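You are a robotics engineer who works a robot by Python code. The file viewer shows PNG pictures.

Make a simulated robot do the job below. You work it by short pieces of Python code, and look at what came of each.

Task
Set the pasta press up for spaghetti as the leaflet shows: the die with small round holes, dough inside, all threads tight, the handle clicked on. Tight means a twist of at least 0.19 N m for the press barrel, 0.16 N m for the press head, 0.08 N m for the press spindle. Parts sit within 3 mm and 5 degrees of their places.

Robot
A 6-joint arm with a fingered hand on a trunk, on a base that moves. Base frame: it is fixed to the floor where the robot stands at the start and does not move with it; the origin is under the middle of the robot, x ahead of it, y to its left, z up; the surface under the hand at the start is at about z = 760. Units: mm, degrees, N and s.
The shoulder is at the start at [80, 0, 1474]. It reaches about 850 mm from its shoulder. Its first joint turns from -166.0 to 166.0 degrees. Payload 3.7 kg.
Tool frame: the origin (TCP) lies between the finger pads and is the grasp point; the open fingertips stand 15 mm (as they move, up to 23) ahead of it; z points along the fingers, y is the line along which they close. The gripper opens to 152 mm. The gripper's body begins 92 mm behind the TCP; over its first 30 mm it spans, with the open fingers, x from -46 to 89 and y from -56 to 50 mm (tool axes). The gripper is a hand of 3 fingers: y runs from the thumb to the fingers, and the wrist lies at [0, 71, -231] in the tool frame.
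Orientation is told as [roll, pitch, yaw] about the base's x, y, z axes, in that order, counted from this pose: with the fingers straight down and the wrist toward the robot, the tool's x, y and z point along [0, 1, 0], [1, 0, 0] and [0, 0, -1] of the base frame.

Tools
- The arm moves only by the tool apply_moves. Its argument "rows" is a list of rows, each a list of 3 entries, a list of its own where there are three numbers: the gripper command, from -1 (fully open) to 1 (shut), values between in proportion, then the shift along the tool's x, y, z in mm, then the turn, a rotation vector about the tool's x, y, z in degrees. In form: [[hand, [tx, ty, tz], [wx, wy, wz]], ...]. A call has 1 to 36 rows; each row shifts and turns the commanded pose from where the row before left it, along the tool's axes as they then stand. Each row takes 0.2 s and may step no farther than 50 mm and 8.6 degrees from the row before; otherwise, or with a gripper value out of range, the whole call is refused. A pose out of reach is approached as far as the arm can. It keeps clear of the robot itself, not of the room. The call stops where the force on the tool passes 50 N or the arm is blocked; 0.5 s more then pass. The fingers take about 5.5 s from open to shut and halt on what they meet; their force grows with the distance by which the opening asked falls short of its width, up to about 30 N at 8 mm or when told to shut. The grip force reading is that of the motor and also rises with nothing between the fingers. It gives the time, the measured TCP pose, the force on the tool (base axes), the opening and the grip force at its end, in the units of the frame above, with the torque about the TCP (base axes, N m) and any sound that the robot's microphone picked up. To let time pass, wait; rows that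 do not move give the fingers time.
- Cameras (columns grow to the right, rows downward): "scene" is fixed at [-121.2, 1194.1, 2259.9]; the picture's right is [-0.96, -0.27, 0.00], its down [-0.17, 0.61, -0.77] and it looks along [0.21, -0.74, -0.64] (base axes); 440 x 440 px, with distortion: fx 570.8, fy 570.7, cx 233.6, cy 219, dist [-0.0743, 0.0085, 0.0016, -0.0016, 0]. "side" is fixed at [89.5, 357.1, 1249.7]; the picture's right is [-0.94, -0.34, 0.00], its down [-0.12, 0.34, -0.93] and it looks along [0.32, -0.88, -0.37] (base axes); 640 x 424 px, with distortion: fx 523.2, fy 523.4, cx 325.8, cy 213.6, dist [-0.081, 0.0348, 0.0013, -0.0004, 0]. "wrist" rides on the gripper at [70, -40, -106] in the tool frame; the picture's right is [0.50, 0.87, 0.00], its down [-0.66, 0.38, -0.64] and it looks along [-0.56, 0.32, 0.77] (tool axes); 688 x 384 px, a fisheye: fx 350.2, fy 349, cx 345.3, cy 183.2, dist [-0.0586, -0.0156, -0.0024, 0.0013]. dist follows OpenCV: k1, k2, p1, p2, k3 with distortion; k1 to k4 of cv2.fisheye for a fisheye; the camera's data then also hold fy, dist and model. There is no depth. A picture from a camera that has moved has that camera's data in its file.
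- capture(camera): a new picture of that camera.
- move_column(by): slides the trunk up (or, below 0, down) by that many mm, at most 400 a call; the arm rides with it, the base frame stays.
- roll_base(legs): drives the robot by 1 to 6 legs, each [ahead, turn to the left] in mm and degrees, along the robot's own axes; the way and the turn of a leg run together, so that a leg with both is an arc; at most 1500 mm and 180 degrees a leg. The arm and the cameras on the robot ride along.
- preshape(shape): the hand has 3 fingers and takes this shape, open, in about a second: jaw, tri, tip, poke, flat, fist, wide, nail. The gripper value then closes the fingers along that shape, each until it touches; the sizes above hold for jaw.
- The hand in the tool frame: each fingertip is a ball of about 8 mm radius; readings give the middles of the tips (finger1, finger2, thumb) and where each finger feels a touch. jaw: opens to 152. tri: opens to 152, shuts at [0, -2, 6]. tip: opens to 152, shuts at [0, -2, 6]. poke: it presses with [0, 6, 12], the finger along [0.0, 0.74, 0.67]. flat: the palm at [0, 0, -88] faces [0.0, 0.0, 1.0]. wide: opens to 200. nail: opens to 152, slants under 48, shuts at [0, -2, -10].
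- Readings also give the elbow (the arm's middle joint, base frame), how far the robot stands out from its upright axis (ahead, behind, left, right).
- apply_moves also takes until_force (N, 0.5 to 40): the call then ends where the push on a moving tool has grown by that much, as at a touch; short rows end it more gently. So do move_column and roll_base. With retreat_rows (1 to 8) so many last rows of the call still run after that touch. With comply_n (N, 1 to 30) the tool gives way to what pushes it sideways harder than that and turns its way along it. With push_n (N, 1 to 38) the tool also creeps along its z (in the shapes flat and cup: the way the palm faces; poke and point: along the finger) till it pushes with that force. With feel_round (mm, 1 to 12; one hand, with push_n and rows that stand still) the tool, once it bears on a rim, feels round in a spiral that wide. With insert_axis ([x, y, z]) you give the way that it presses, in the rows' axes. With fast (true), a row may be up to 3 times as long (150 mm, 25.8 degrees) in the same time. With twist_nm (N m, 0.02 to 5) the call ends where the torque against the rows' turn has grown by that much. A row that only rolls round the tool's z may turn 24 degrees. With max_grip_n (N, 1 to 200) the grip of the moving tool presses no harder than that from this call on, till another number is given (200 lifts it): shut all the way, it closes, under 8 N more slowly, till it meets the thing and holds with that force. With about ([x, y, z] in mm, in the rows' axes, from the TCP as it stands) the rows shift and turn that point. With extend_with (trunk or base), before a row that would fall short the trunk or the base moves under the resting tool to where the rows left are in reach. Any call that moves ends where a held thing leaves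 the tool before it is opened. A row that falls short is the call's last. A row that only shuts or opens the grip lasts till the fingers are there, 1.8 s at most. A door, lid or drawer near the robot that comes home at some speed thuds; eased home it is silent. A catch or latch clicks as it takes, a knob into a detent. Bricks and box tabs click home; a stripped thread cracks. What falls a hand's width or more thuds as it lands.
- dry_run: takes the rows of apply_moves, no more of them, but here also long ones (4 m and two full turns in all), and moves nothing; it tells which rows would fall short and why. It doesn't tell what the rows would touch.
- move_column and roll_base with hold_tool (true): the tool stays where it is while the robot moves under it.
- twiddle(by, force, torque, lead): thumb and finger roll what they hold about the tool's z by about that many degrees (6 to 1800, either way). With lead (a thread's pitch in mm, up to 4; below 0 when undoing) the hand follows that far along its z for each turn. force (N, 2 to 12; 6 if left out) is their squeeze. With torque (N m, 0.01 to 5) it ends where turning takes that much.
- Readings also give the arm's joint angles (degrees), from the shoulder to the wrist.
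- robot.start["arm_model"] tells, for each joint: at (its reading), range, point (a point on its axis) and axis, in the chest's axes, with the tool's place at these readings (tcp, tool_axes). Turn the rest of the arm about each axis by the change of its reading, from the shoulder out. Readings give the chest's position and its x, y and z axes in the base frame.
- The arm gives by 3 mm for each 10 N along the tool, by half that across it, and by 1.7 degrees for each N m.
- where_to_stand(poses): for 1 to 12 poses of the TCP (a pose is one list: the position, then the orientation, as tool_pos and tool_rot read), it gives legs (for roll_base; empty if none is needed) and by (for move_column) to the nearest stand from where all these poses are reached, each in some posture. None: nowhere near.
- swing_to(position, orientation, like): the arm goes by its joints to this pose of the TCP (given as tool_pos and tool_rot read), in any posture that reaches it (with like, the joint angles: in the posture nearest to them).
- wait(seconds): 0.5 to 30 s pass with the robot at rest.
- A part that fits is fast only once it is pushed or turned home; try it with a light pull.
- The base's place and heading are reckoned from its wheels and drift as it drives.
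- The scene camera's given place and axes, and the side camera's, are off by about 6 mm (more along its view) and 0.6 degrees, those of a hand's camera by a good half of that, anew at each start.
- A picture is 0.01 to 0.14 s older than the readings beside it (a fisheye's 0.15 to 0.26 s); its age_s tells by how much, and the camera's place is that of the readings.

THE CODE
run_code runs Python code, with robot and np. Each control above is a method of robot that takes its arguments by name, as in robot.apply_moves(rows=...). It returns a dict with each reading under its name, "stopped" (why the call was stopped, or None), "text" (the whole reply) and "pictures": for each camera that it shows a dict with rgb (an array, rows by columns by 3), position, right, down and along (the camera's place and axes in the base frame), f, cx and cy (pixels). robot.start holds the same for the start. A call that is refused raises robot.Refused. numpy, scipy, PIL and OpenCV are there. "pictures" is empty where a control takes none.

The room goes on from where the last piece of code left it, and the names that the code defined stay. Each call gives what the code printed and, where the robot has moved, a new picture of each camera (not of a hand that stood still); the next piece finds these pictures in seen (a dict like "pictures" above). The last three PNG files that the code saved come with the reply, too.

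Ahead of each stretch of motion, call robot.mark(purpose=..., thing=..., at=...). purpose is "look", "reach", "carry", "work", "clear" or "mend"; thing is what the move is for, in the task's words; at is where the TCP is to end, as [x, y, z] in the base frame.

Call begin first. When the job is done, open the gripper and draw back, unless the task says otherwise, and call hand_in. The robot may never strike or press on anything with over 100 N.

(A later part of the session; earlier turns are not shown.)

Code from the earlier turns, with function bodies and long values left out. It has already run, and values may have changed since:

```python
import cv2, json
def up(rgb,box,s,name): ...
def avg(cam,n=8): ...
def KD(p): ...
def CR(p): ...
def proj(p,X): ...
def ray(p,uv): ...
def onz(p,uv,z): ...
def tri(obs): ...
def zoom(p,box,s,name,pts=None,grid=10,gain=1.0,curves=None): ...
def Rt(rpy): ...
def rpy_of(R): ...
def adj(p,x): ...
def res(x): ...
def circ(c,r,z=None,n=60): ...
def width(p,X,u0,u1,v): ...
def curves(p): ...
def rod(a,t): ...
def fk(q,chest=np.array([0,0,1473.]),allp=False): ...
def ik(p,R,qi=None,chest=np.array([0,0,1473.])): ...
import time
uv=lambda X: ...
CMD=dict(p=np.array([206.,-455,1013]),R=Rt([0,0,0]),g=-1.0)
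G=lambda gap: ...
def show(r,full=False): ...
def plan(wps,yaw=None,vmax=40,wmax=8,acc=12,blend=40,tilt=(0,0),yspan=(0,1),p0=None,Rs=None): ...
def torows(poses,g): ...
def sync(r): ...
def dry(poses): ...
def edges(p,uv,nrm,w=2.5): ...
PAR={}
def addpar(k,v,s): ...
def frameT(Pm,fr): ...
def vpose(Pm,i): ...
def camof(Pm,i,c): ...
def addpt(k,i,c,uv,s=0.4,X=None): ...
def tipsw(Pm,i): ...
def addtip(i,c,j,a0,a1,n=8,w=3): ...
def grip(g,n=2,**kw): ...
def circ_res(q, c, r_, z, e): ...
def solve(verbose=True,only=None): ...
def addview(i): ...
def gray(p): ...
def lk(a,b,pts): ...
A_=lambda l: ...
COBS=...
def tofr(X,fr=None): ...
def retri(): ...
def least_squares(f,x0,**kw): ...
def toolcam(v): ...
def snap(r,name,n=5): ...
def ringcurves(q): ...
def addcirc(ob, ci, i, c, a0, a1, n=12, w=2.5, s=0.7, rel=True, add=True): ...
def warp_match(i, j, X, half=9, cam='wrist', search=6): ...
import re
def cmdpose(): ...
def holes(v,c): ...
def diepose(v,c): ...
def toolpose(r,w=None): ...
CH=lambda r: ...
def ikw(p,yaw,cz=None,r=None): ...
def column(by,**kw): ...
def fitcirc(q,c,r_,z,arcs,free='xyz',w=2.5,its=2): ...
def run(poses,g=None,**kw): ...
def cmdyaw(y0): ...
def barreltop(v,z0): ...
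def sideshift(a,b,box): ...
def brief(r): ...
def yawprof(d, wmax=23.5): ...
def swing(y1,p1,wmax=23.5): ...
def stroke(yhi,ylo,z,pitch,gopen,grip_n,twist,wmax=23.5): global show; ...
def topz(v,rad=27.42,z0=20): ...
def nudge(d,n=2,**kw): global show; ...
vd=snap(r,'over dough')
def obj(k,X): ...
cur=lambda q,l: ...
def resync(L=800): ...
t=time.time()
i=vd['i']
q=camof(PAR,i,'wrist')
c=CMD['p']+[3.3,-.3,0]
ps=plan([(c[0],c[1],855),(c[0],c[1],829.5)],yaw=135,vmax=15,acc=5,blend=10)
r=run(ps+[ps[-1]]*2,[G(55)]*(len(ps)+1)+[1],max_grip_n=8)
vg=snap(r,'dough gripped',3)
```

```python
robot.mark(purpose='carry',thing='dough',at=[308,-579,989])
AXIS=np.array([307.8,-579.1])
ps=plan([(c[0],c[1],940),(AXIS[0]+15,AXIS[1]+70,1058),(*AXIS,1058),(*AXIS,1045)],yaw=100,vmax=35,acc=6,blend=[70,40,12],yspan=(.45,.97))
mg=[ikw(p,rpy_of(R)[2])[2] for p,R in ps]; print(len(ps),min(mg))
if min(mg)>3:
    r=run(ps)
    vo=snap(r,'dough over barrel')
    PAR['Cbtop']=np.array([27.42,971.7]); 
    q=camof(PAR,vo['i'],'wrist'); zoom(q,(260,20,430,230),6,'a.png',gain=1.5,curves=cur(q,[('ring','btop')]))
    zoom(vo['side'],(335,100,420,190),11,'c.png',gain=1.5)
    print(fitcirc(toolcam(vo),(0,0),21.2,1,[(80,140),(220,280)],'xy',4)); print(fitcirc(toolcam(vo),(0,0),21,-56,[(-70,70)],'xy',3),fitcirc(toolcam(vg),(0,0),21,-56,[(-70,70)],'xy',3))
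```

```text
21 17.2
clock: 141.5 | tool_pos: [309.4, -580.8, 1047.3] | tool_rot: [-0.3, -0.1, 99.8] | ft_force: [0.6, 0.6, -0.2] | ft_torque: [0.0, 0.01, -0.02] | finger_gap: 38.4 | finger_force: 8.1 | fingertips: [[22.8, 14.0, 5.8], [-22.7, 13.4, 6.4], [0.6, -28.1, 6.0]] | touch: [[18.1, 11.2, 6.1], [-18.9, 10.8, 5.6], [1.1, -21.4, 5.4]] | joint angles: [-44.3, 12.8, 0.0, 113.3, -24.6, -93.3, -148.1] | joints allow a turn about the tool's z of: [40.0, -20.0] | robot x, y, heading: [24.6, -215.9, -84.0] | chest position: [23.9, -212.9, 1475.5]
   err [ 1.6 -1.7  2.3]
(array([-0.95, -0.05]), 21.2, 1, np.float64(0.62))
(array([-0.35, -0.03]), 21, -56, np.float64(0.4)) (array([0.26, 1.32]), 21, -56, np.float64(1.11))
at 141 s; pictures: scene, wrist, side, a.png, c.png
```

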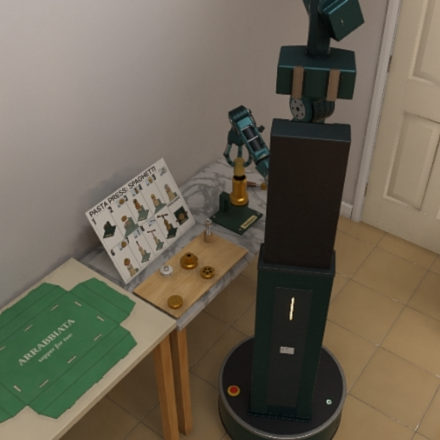

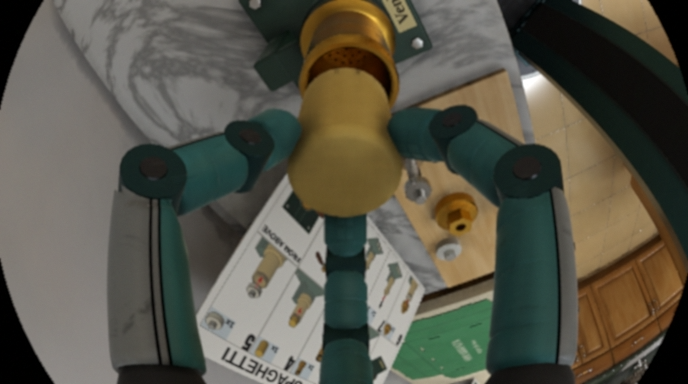

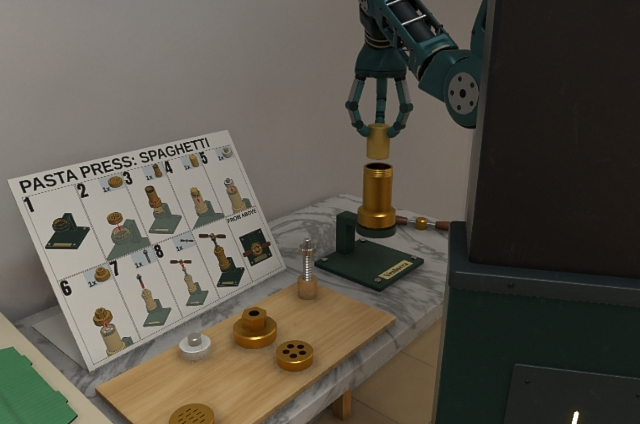

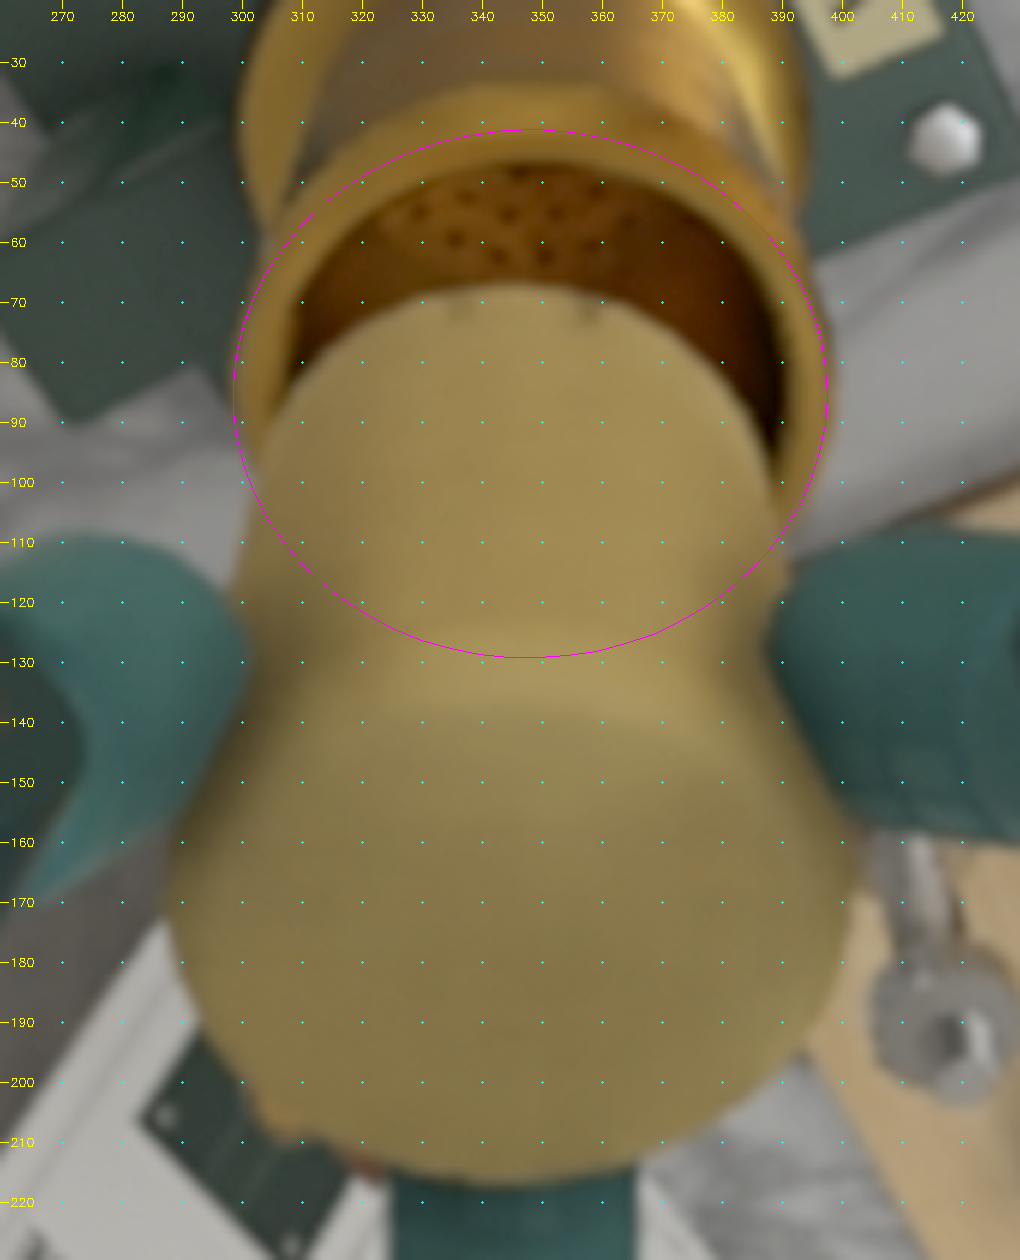

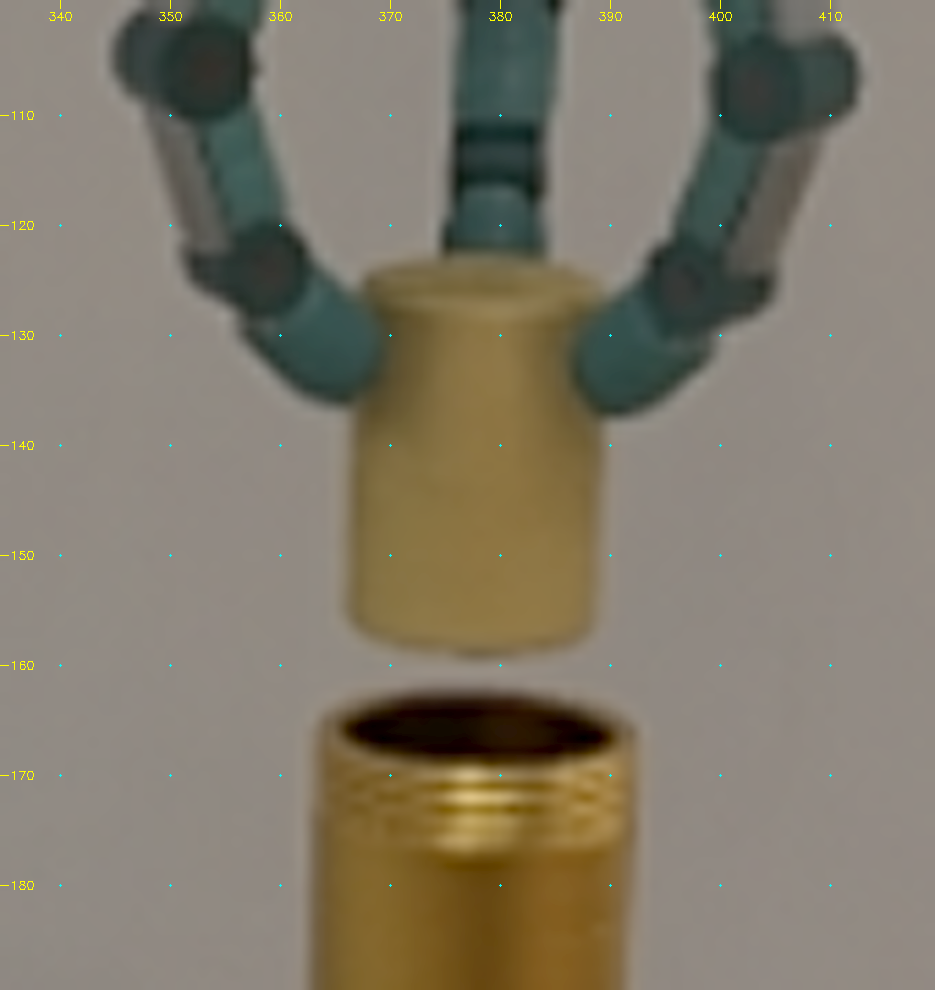

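```python
resync()
q=camof(PAR,vo['i'],'wrist'); f=fitcirc(q,PAR['Oring'],23.8,971.7,[(-80,80)],'xy',3); print(f,vpose(PAR,vo['i'])[0])
d=f[0]-vpose(PAR,vo['i'])[0][:2]-[.4,0]; print(d); c=CMD['p'][:2]+d; print(c)
if np.linalg.norm(d)<4:
    r=run(plan([(*c,1040),(*c,990)],yaw=100,vmax=5,blend=4),until_force=2.5)
    vi=snap(r,'dough in',3); zoom(vi['side'],(335,120,420,190),11,'c.png',gain=1.5)
```

```text
commanded [ 307.97 -579.51 1045.73] [ 0.    0.   99.98]
(array([ 317.41, -571.21]), 23.8, 971.7, np.float64(0.44)) [ 319.88091227 -571.62785756 1046.60097047]
[-2.87091227  0.41785756]
[ 305.09621913 -579.08967201]
clock: 144.4 | tool_pos: [305.1, -579.3, 988.1] | tool_rot: [-0.3, -0.1, 99.8] | ft_force: [0.2, 0.2, -1.4] | ft_torque: [0.0, 0.0, -0.03] | finger_gap: 37.6 | finger_force: 7.9 | fingertips: [[23.5, 13.6, 6.4], [-22.7, 13.4, 6.4], [0.0, -27.4, 5.2]] | touch: [[18.3, 11.5, 7.1], [-18.2, 11.3, 7.3], [0.8, -22.0, 4.9]] | joint angles: [-43.9, 8.6, 0.0, 105.8, -24.5, -82.3, -143.5] | joints allow a turn about the tool's z of: [60.0, -20.0] | robot x, y, heading: [24.6, -215.9, -84.0] | chest position: [24.0, -212.9, 1475.5]
   err [ 0.  -0.2 -1.9]
at 144 s; pictures: scene, wrist, side, c.png
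```

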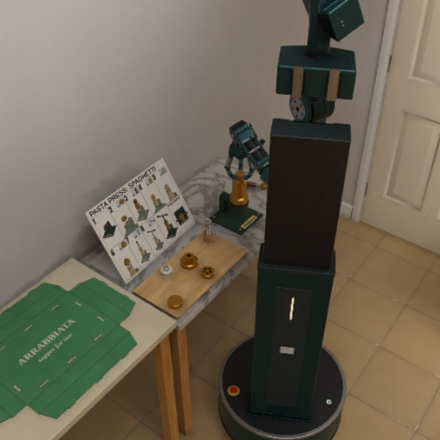

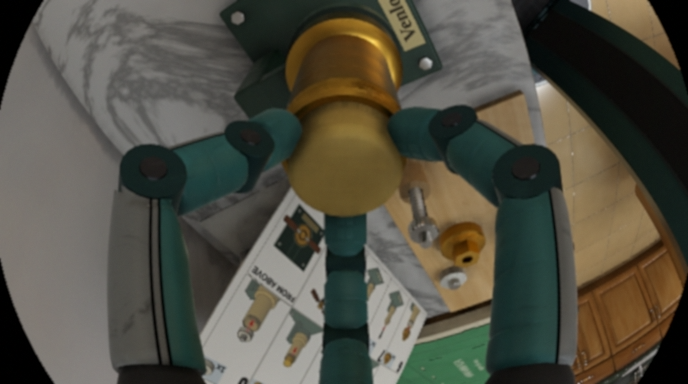

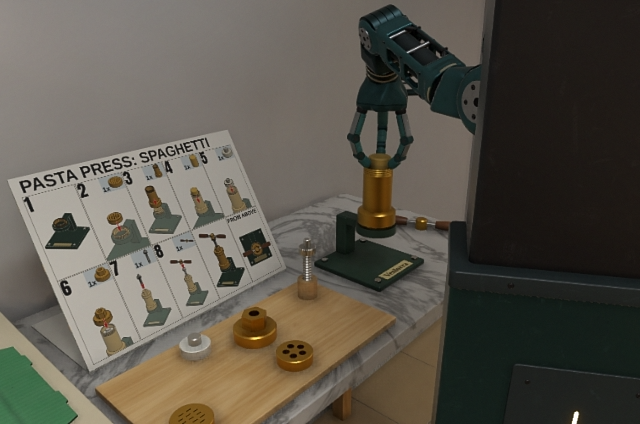

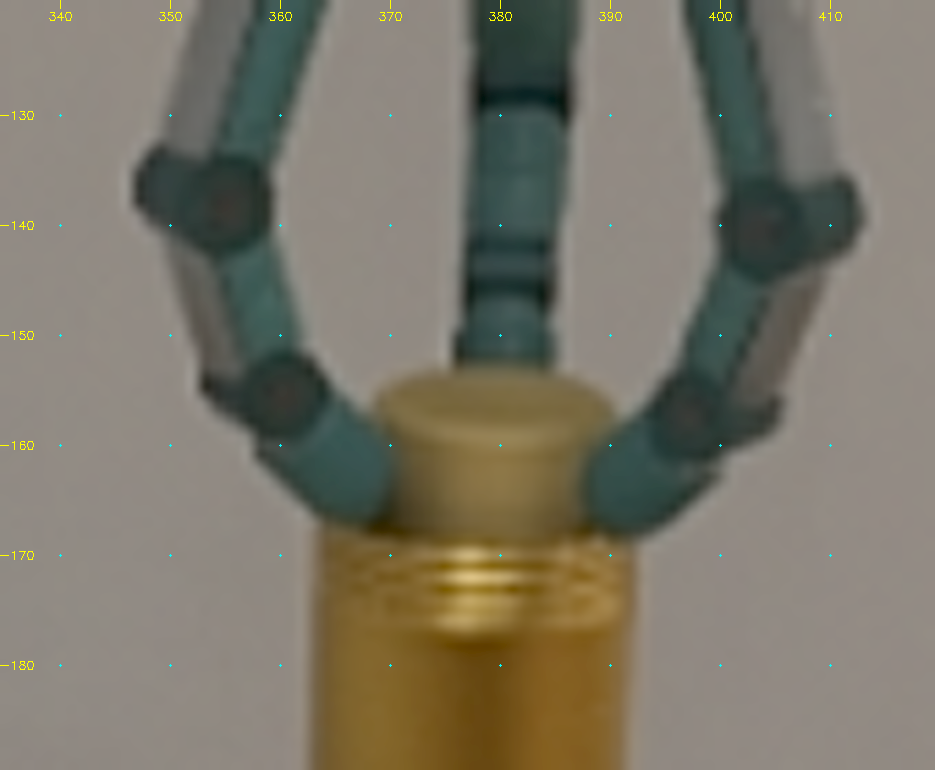

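```python
robot.mark(purpose='clear',thing='dough',at=[307,-579,1010])
r=grip(G(48),1)
vr=snap(r,'dough released',4); zoom(vr['wrist'],(260,20,430,230),6,'a.png',gain=1.8)
PI=tofr(PAR['Opiston']); print(PI)
for cz in(1476,1440,1420,1400):
    for y in(135,150,160): print(cz,y,ikw((PI[0],PI[1],802),y,cz),ikw((PI[0],PI[1],860),y,1476)[:3],ikw((*AXIS,1025),100,cz)[2])
```

```text
clock: 145.6 | tool_pos: [304.8, -579.4, 988.6] | tool_rot: [-0.2, -0.1, 99.8] | ft_force: [-0.2, -0.1, 0.9] | mean force: [0.29, 0.2, -0.4] | ft_torque: [0.01, 0.03, -0.02] | finger_gap: 48.7 | finger_force: 0.0 | fingertips: [[28.8, 16.1, 5.8], [-27.8, 15.9, 5.7], [-0.3, -31.7, 6.1]] | joint angles: [-43.9, 8.6, 0.0, 105.9, -24.6, -82.4, -143.5] | joints allow a turn about the tool's z of: [60.0, -20.0] | robot x, y, heading: [24.6, -215.9, -84.0] | chest position: [23.8, -212.9, 1475.5]
   err [-0.3 -0.3 -1.4]
[ 487.21312391 -198.36973009    0.        ]
1476 135 (array([-103.,   38.,    0.,   13.,  -54.,  -45.,  -78.]), np.float64(9.1), np.float64(11.5), array([ 257., -213., 1229.])) (array([-103.,   26.,    0.,   50.,  -40.,  -63., -101.]), np.float64(0.0), np.float64(48.0)) 25.5
1476 150 (array([-102.,   35.,    0.,   18.,  -53.,  -37.,  -92.]), np.float64(0.0), np.float64(15.8), array([ 247., -222., 1218.])) (array([-102.,   23.,    0.,   56.,  -36.,  -56., -117.]), np.float64(0.0), np.float64(54.4)) 25.5
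1476 160 (array([-101.,   30.,    0.,   30.,  -44.,  -34., -111.]), np.float64(0.0), np.float64(27.9), array([ 222., -235., 1196.])) (array([-101.,   21.,    0.,   60.,  -30.,  -51., -130.]), np.float64(0.0), np.float64(42.1)) 25.5
1440 135 (array([-103.,   29.,    0.,   39.,  -43.,  -58.,  -95.]), np.float64(0.0), np.float64(37.3), array([ 219., -226., 1160.])) (array([-103.,   26.,    0.,   50.,  -40.,  -63., -101.]), np.float64(0.0), np.float64(48.0)) 18.9
1440 150 (array([-102.,   25.,    0.,   48.,  -39.,  -50., -112.]), np.float64(0.0), np.float64(45.6), array([ 199., -238., 1145.])) (array([-102.,   23.,    0.,   56.,  -36.,  -56., -117.]), np.float64(0.0), np.float64(54.4)) 18.9
1440 160 (array([-101.,   23.,    0.,   51.,  -33.,  -45., -125.]), np.float64(0.0), np.float64(46.6), array([ 189., -245., 1139.])) (array([-101.,   21.,    0.,   60.,  -30.,  -51., -130.]), np.float64(0.0), np.float64(42.1)) 18.9
1420 135 (array([-103.,   27.,    0.,   49.,  -41.,  -63., -100.]), np.float64(0.0), np.float64(47.2), array([ 206., -231., 1131.])) (array([-103.,   26.,    0.,   50.,  -40.,  -63., -101.]), np.float64(0.0), np.float64(48.0)) 15.2
1420 150 (array([-102.,   23.,    0.,   56.,  -36.,  -55., -117.]), np.float64(0.0), np.float64(53.7), array([ 189., -241., 1119.])) (array([-102.,   23.,    0.,   56.,  -36.,  -56., -117.]), np.float64(0.0), np.float64(54.4)) 15.2
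1420 160 (array([-101.,   21.,    0.,   59.,  -30.,  -50., -130.]), np.float64(0.0), np.float64(42.5), array([ 180., -247., 1114.])) (array([-101.,   21.,    0.,   60.,  -30.,  -51., -130.]), np.float64(0.0), np.float64(42.1)) 15.2
1400 135 (array([-103.,   25.,    0.,   57.,  -39.,  -67., -105.]), np.float64(0.0), np.float64(47.6), array([ 198., -234., 1105.])) (array([-103.,   26.,    0.,   50.,  -40.,  -63., -101.]), np.float64(0.0), np.float64(48.0)) 11.4
1400 150 (array([-102.,   22.,    0.,   62.,  -34.,  -59., -121.]), np.float64(0.0), np.float64(51.4), array([ 182., -243., 1095.])) (array([-102.,   23.,    0.,   56.,  -36.,  -56., -117.]), np.float64(0.0), np.float64(54.4)) 11.4
1400 160 (array([-101.,   20.,    0.,   65.,  -28.,  -55., -133.]), np.float64(0.0), np.float64(39.3), array([ 174., -249., 1091.])) (array([-101.,   21.,    0.,   60.,  -30.,  -51., -130.]), np.float64(0.0), np.float64(42.1)) 11.4
at 146 s; pictures: scene, wrist, side, a.png
```

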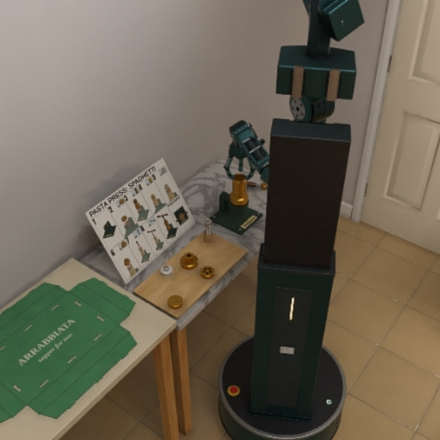

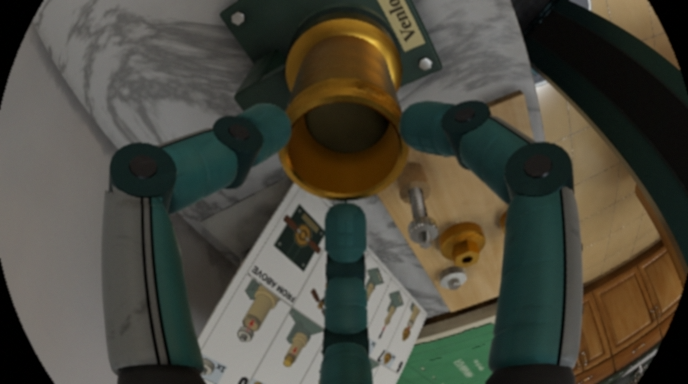

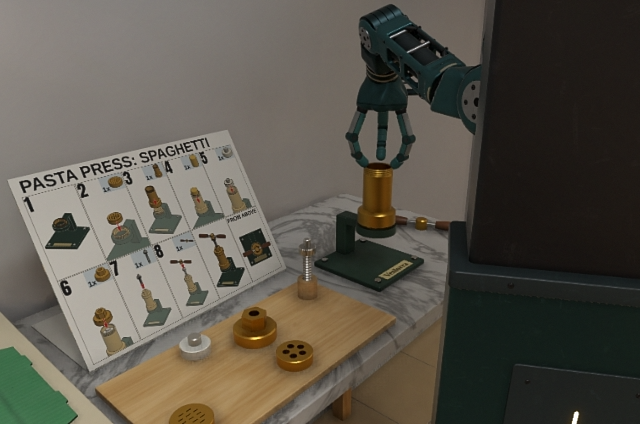

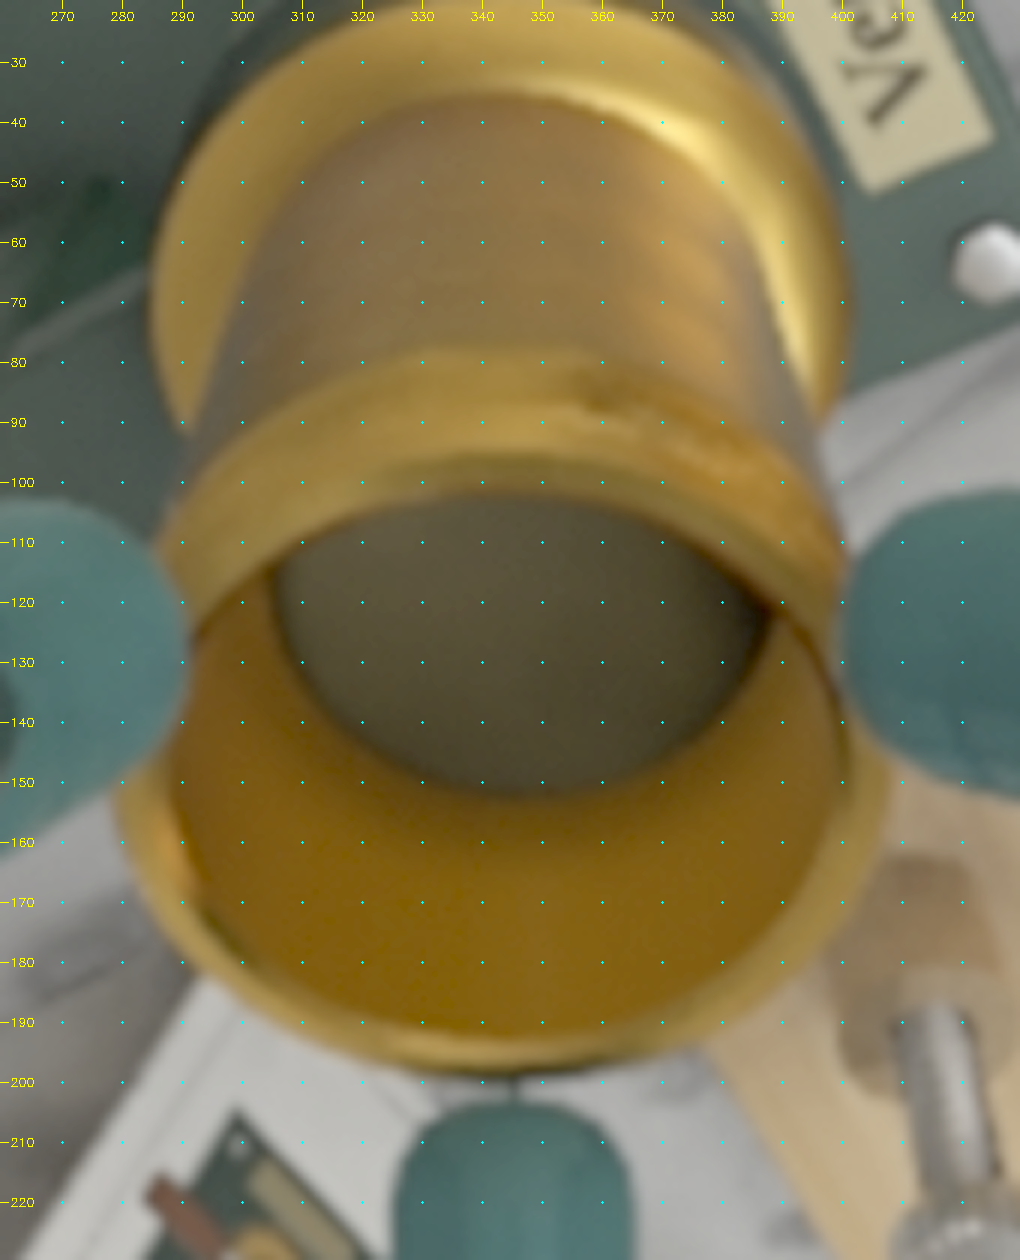

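```python
tc=toolcam(vr); print('rim',fitcirc(tc,(-1,0),27.42,-17,[(100,260)],'xyz',4),'bore',fitcirc(tc,(-1,0),23.8,-17,[(-50,50),(100,260)],'xyr',3),'dough',fitcirc(tc,(-1,0),21.2,-48,[(100,260)],'xyz',4))
robot.mark(purpose='reach',thing='piston',at=[PI[0],PI[1],803])
ps=plan([(*CMD['p'][:2],1025),(PI[0]-30,PI[1]-60,960),(PI[0],PI[1],890),(PI[0],PI[1],835)],yaw=165,blend=[25,90,30],acc=8,yspan=(.05,.9))
mg=[ikw(p,rpy_of(R)[2]) for p,R in ps]; print(len(ps),min(m[2] for m in mg),max(m[1] for m in mg))
r=run(ps,G(24))
vp=snap(r,'over piston'); resync()
q=camof(PAR,vp['i'],'wrist'); zoom(q,(260,60,430,220),7,'a.png',gain=1.4,curves=cur(q,[('piston','ptop'),('piston','knob')]))
zoom(vp['side'],(150,285,240,365),12,'c.png',gain=1.5)
```

```text
rim (array([-2.82, -0.54]), 27.42, np.float64(-17.26), np.float64(0.36)) bore (array([-2.46, -0.07]), np.float64(23.55), -17, np.float64(0.68)) dough (array([-4.08, -3.28]), 21.2, np.float64(-50.17), np.float64(0.2))
18 25.7 0.0
clock: 149.5 | tool_pos: [485.2, -198.9, 836.2] | tool_rot: [-0.2, -0.1, 165.1] | ft_force: [-0.3, 0.3, -0.2] | ft_torque: [-0.01, -0.01, -0.02] | finger_gap: 21.9 | finger_force: 0.0 | fingertips: [[16.5, 10.0, 5.4], [-17.3, 9.5, 6.1], [0.2, -19.6, 6.9]] | joint angles: [-100.0, 21.9, 0.0, 52.2, -29.3, -42.3, -132.4] | joints allow a turn about the tool's z of: [40.0, -20.0] | robot x, y, heading: [24.6, -215.9, -84.0] | chest position: [24.0, -212.8, 1475.5]
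   err [-2.  -0.5  1.2]
   commanded [ 486.92 -198.63  835.13] [  0.   0. 165.]
at 150 s; pictures: scene, wrist, side, a.png, c.png
```

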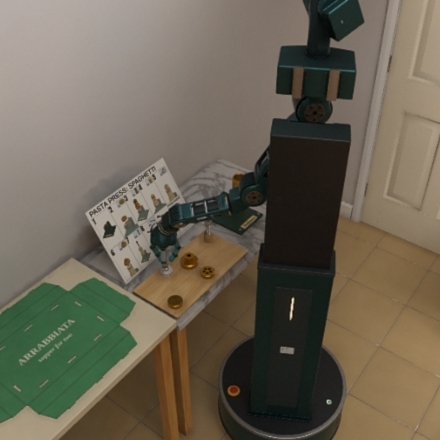

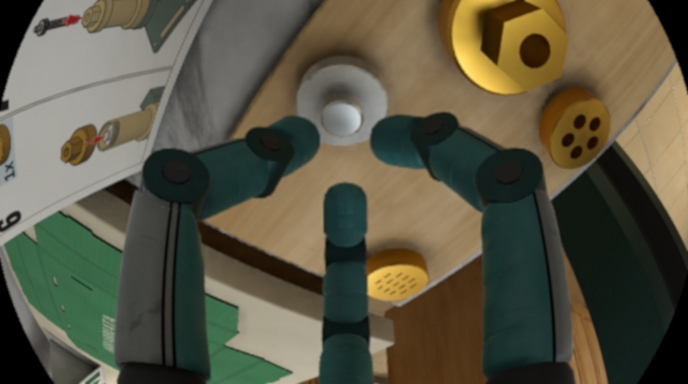

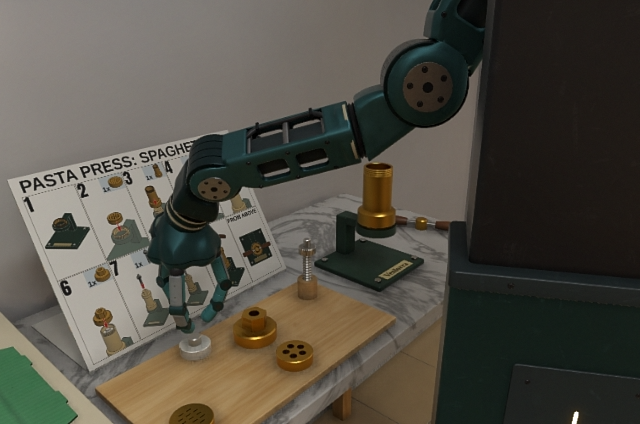

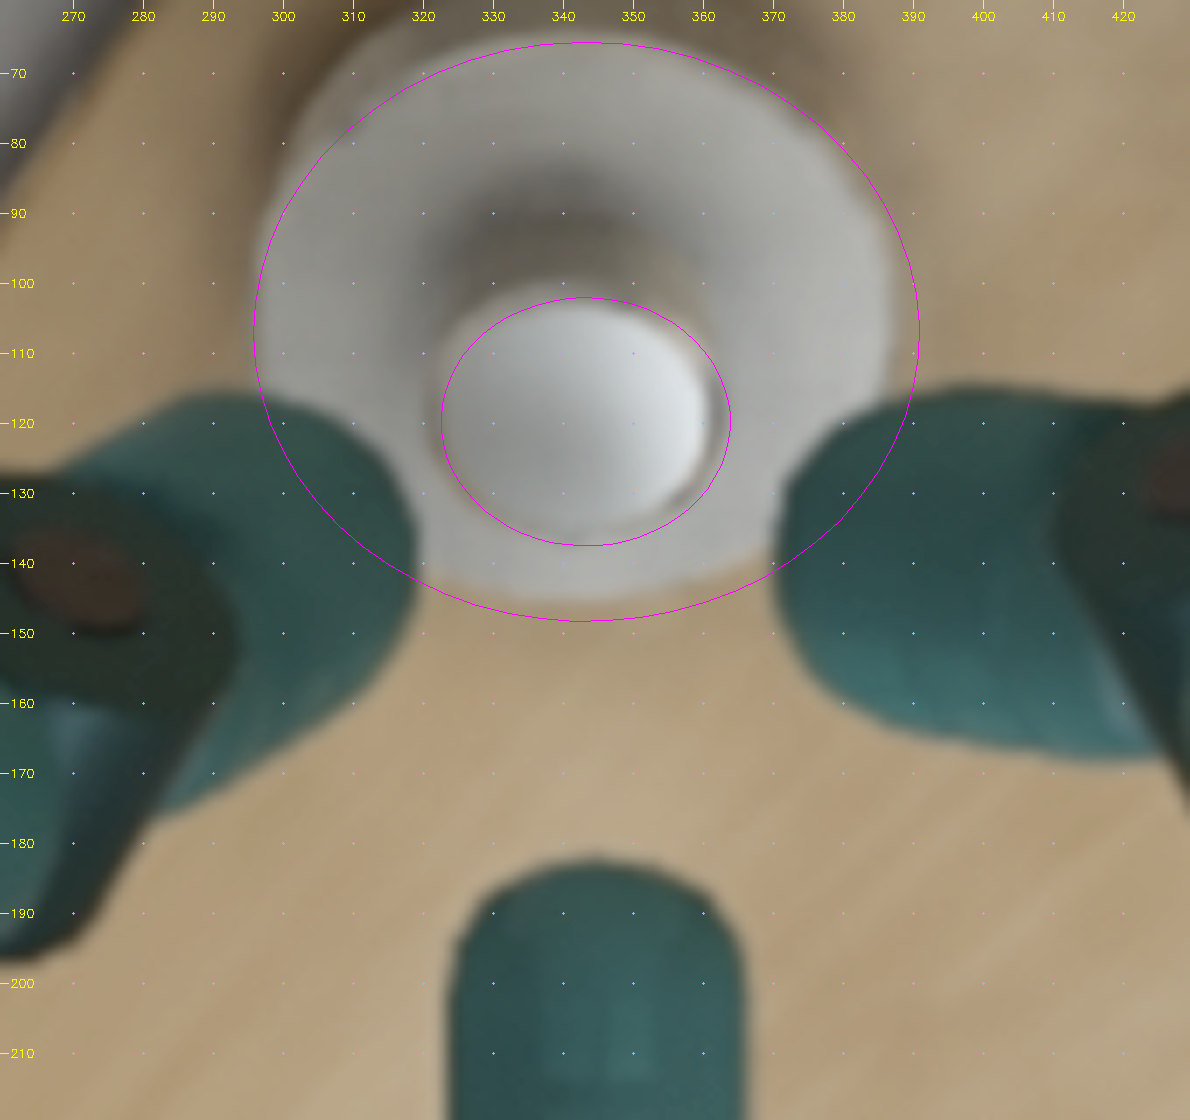

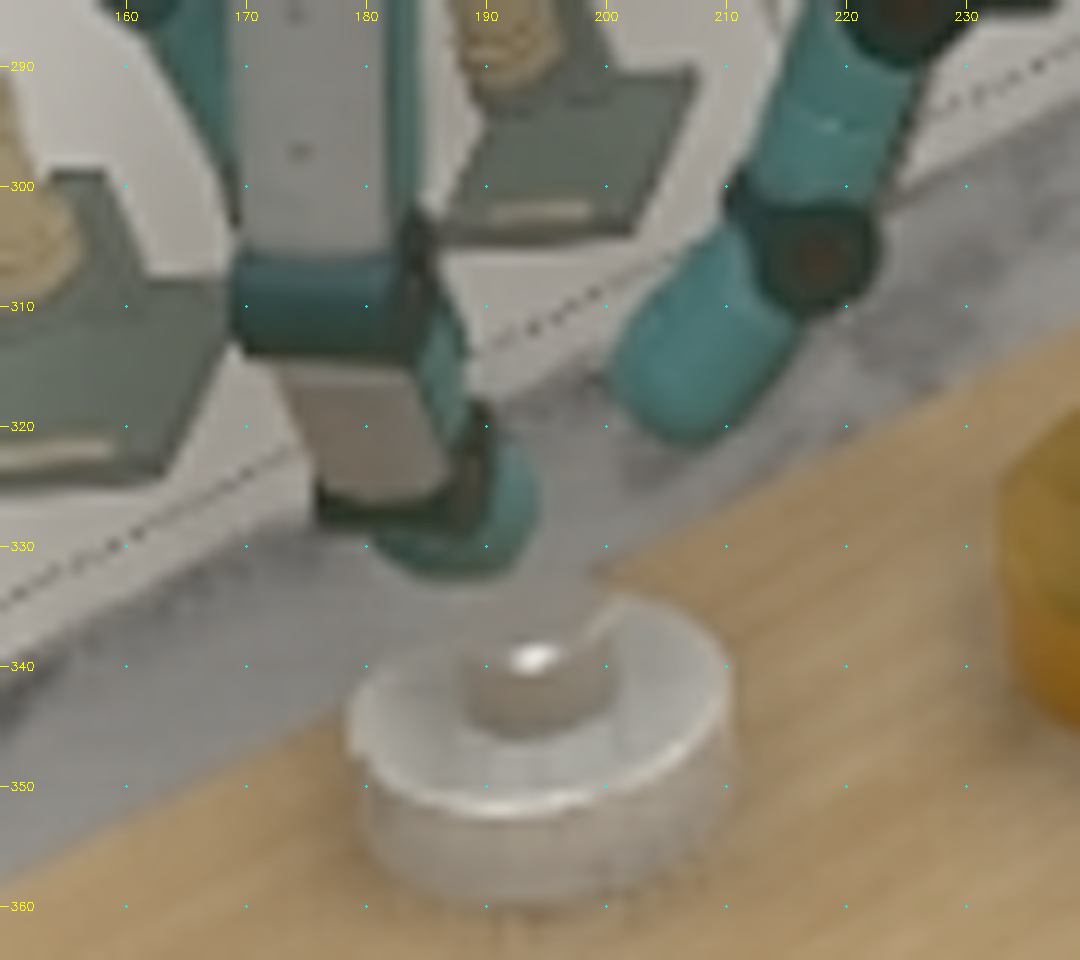

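```python
q=camof(PAR,vp['i'],'wrist'); f=fitcirc(q,PAR['Opiston']+[1,-.7],22.3,786.3,[(-110,110),(155,205)],'xyr',3); f2=fitcirc(q,f[0],9.3,798,[(0,350)],'xyr',2); print(f,f2,vpose(PAR,vp['i'])[0],tofr(f[0]))
fh=fitcirc(q,PAR['Ohead'],7.6,814.2,[(0,350)],'xyr',4); print('head',fh,tofr(fh[0]),fitcirc(q,PAR['Ohead'],32.7,789,[(100,260)],'xyr',4))
c=tofr(f[0])[:2]+[.4,0]
r=run(plan([(*c,825),(*c,812)],vmax=12,acc=5,blend=8))
r=run(plan([(*c,800.5)],vmax=2),until_force=1.5)
vq=snap(r,'at piston',3); zoom(vq['wrist'],(260,80,430,240),6,'a.png',gain=1.4)
print(fitcirc(toolcam(vq),(0,0),9.3,-4,[(0,350)],'xy',4))
```

```text
(array([ 490.99, -187.4 ]), np.float64(22.48), 786.3, np.float64(0.75)) (array([ 491.15, -186.62]), np.float64(9.22), 798, np.float64(0.7)) [ 488.63591602 -186.4288516   835.83211848] [ 488.45969521 -198.97832696    0.        ]
head (array([ 427.41, -253.41]), np.float64(7.88), 814.2, np.float64(0.22)) [ 423.55197419 -263.68322826    0.        ] (array([ 423.11, -253.63]), np.float64(31.73), 789, np.float64(1.05))
clock: 150.9 | tool_pos: [487.7, -197.5, 812.5] | tool_rot: [-0.2, -0.1, 165.0] | ft_force: [0.1, -0.5, -0.7] | ft_torque: [0.01, 0.01, -0.01] | finger_gap: 21.9 | finger_force: 0.0 | fingertips: [[16.5, 10.0, 5.4], [-17.3, 9.5, 6.1], [0.2, -19.6, 6.9]] | joint angles: [-100.0, 25.9, 0.0, 39.6, -35.1, -35.0, -125.1] | joints allow a turn about the tool's z of: [20.0, -20.0] | robot x, y, heading: [24.6, -215.9, -84.0] | chest position: [23.7, -212.9, 1475.5]
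   err [-1.2  1.5  0.5]
clock: 152.7 | tool_pos: [488.7, -196.4, 803.5] | tool_rot: [-0.2, -0.1, 165.0] | ft_force: [-0.4, -0.3, 1.3] | ft_torque: [0.0, 0.01, 0.0] | finger_gap: 22.0 | finger_force: 0.1 | fingertips: [[16.5, 10.0, 5.4], [-17.3, 9.5, 6.1], [0.2, -19.6, 6.9]] | touch: [[17.1, 7.9, 16.1], -, -] | joint angles: [-100.0, 28.3, 0.0, 32.9, -39.1, -31.6, -120.3] | joints allow a turn about the tool's z of: [10.0, -10.0] | robot x, y, heading: [24.6, -215.9, -84.0] | chest position: [23.8, -213.0, 1475.5] | stopped in row 7: the force on the tool changed by as much as was asked; the commanded pose now lies on the row's line, as far along as the tool got
   cmd now [ 488.8 -199.1  803.5]
(array([ 0.77, -1.4 ]), 9.3, -4, np.float64(0.3))
at 153 s; pictures: scene, wrist, side, a.png
```

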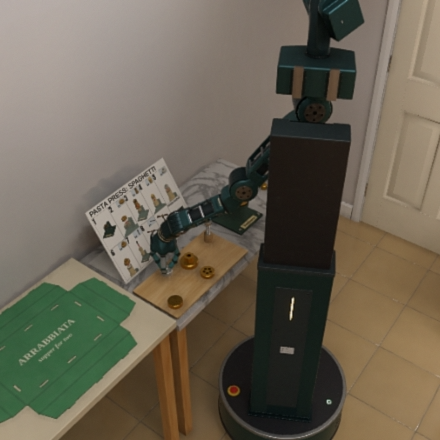

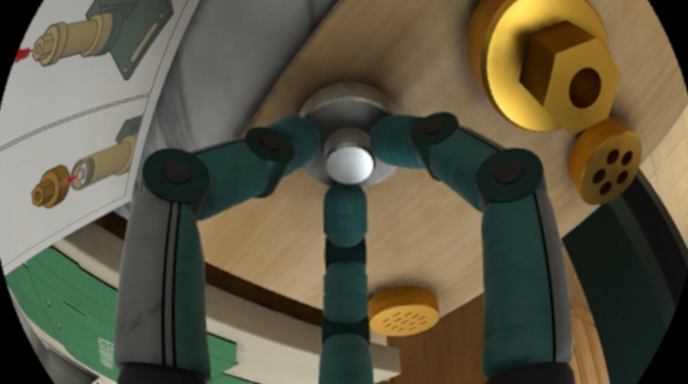

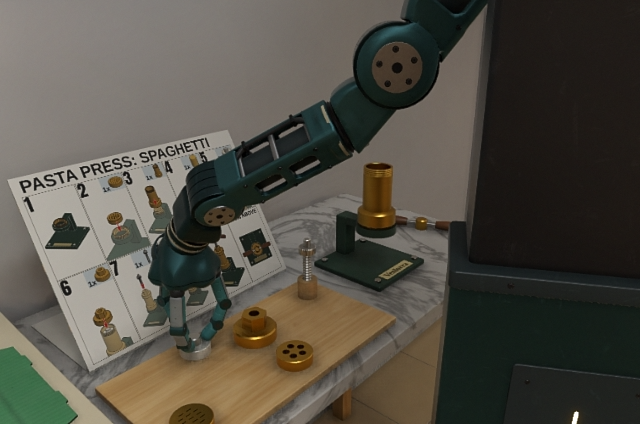

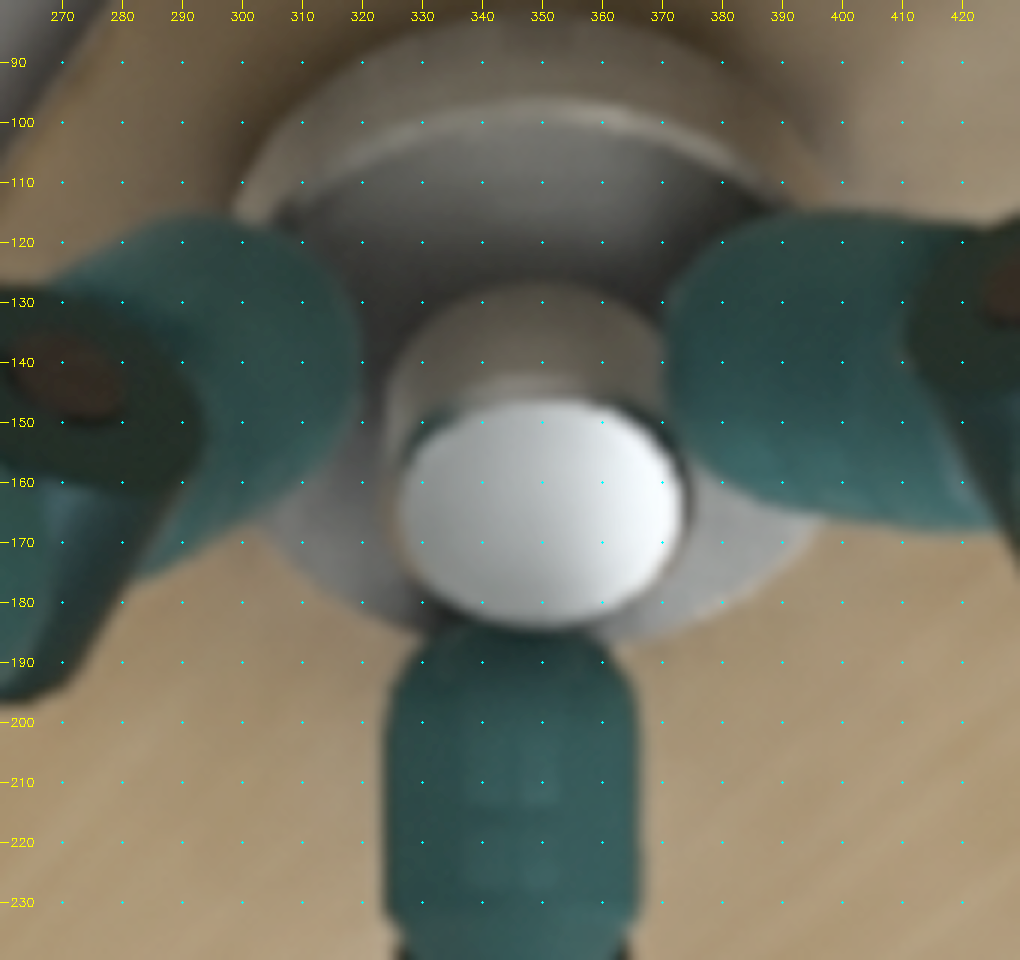

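```python
p=CMD['p']+[-.6,0,-.7]
r=run([(p,CMD['R'])]*3,[G(24),1,1],max_grip_n=8)
vq2=snap(r,'piston gripped',3); zoom(vq2['wrist'],(260,80,430,240),6,'a.png',gain=1.4)
print(fitcirc(toolcam(vq2),(0,0),9.0,-4,[(0,350)],'xyz',4),fitcirc(toolcam(vq),(0.7,-1.4),9.0,-4,[(0,350)],'xyz',2))
```

```text
clock: 154.1 | tool_pos: [488.8, -197.9, 803.6] | tool_rot: [-0.2, -0.1, 165.1] | ft_force: [-0.6, 1.0, 2.8] | mean force: [-0.05, -0.19, 1.93] | ft_torque: [0.02, 0.05, 0.0] | finger_gap: 15.9 | finger_force: 5.4 | fingertips: [[15.6, 9.8, 5.4], [-12.6, 7.9, 5.7], [-0.5, -15.3, 6.4]] | touch: [[10.9, 6.1, 7.8], [-8.6, 4.8, 6.8], [0.8, -8.4, 5.9]] | joint angles: [-99.9, 28.6, 0.0, 32.0, -39.6, -31.1, -119.9] | joints allow a turn about the tool's z of: [10.0, -10.0] | robot x, y, heading: [24.6, -215.9, -84.0] | chest position: [23.6, -212.8, 1475.5]
   err [0.6 1.2 0.8]
(array([-0.43, -2.17]), 9.0, np.float64(-5.01), np.float64(0.55)) (array([ 0.49, -1.56]), 9.0, np.float64(-4.53), np.float64(0.29))
at 154 s; pictures: scene, wrist, side, a.png
```

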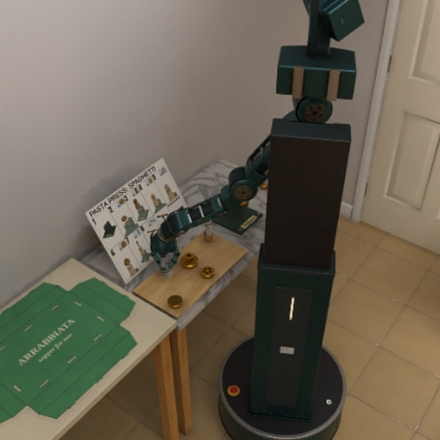

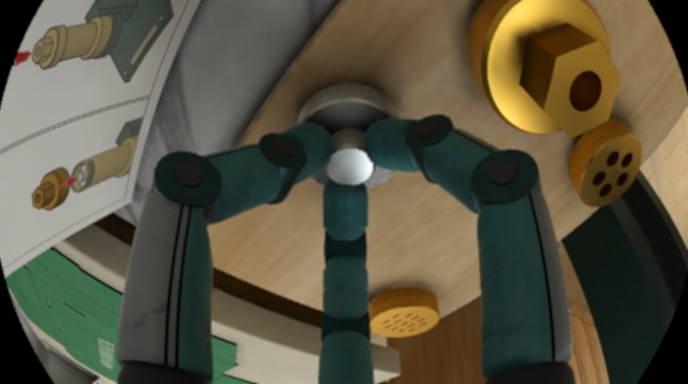

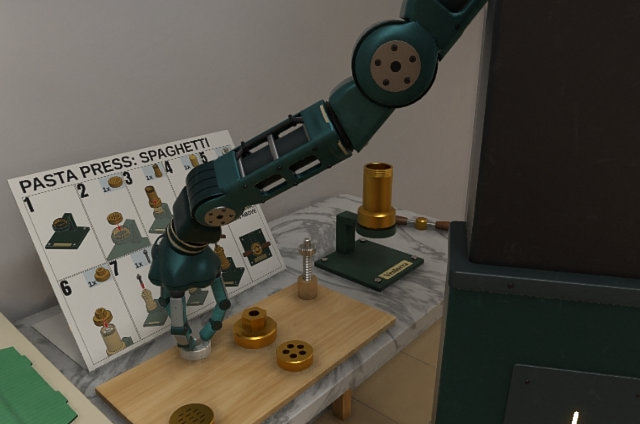

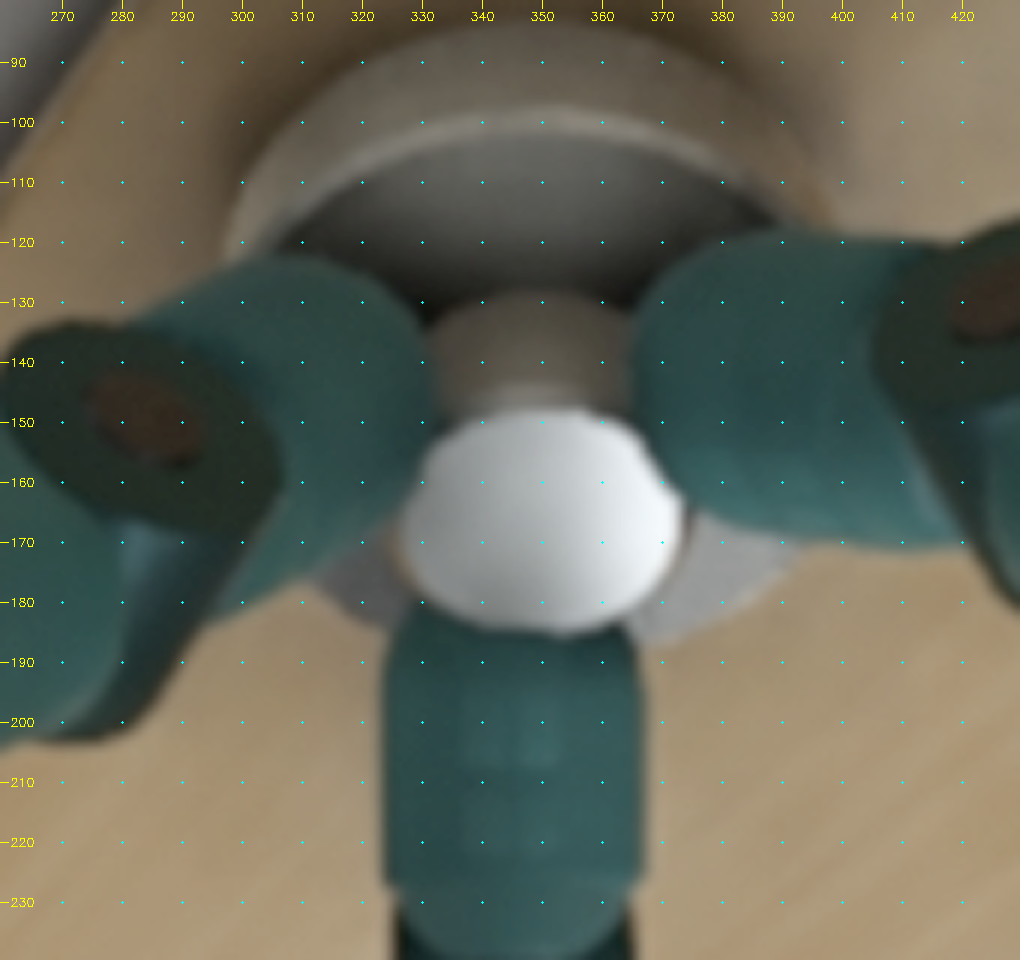

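```python
robot.mark(purpose='carry',thing='piston',at=[308,-580,989])
c=CMD['p'][:2].copy()
r=run(plan([(*c,830)],vmax=10,acc=3))
vl=snap(r,'piston lifted',2); f=fitcirc(toolcam(vl),(0.5,-1.7),9.0,-4.5,[(0,350)],'xy',4); print(f)
if r['finger_gap']>12 and 'touch' in r and f[3]<1 and np.linalg.norm(f[0])<3.5:
    off=(Rt([0,0,100])@[f[0][0],-f[0][1],0])[:2]; T_=np.array([307.3,-579])-off; print(T_)
    ps=plan([(*c,900),(T_[0]+25,T_[1]+70,1028),(*T_,1028),(*T_,1010)],yaw=100,vmax=32,acc=6,blend=[60,40,16],yspan=(.2,.95))
    mg=[ikw(p,rpy_of(R)[2])[2] for p,R in ps]; print(len(ps),min(mg))
    r=run(ps)
    vo=snap(r,'piston over barrel')
    zoom(vo['wrist'],(260,50,430,210),7,'a.png',gain=1.6)
    zoom(vo['side'],(335,115,420,190),12,'c.png',gain=1.5)
```

```text
clock: 155.6 | tool_pos: [489.8, -198.7, 830.4] | tool_rot: [-0.2, -0.1, 165.0] | ft_force: [-0.5, 0.5, -1.4] | ft_torque: [-0.04, 0.01, 0.04] | finger_gap: 15.9 | finger_force: 7.9 | fingertips: [[15.6, 9.8, 5.4], [-12.6, 7.9, 5.7], [-0.2, -13.6, 6.0]] | touch: [[10.5, 6.3, 6.4], [-8.0, 5.2, 6.4], [1.7, -8.8, 5.5]] | joint angles: [-99.7, 23.4, 0.0, 48.4, -30.5, -40.1, -130.9] | joints allow a turn about the tool's z of: [40.0, -20.0] | robot x, y, heading: [24.6, -215.9, -84.0] | chest position: [23.9, -212.8, 1475.5]
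   err [1.6 0.4 0.4]
(array([-0.01, -1.75]), 9.0, -4.5, np.float64(0.54))
[ 307.59403623 -580.72515005]
21 22.5
clock: 160.3 | tool_pos: [307.6, -579.6, 1009.8] | tool_rot: [0.3, 0.1, 100.0] | ft_force: [0.4, 0.2, -0.6] | ft_torque: [-0.03, 0.02, -0.01] | finger_gap: 15.8 | finger_force: 5.9 | fingertips: [[15.6, 9.8, 5.4], [-12.6, 7.9, 5.7], [-0.1, -15.2, 5.8]] | touch: [[9.6, 5.6, 5.6], [-8.3, 4.6, 6.0], [0.6, -9.2, 6.1]] | joint angles: [-44.6, 10.3, 0.0, 108.4, -25.1, -86.6, -145.1] | joints allow a turn about the tool's z of: [50.0, -20.0] | robot x, y, heading: [24.6, -215.9, -84.0] | chest position: [23.8, -213.0, 1475.5]
   err [ 0.   1.1 -0.2]
at 160 s; pictures: scene, wrist, side, a.png, c.png
```

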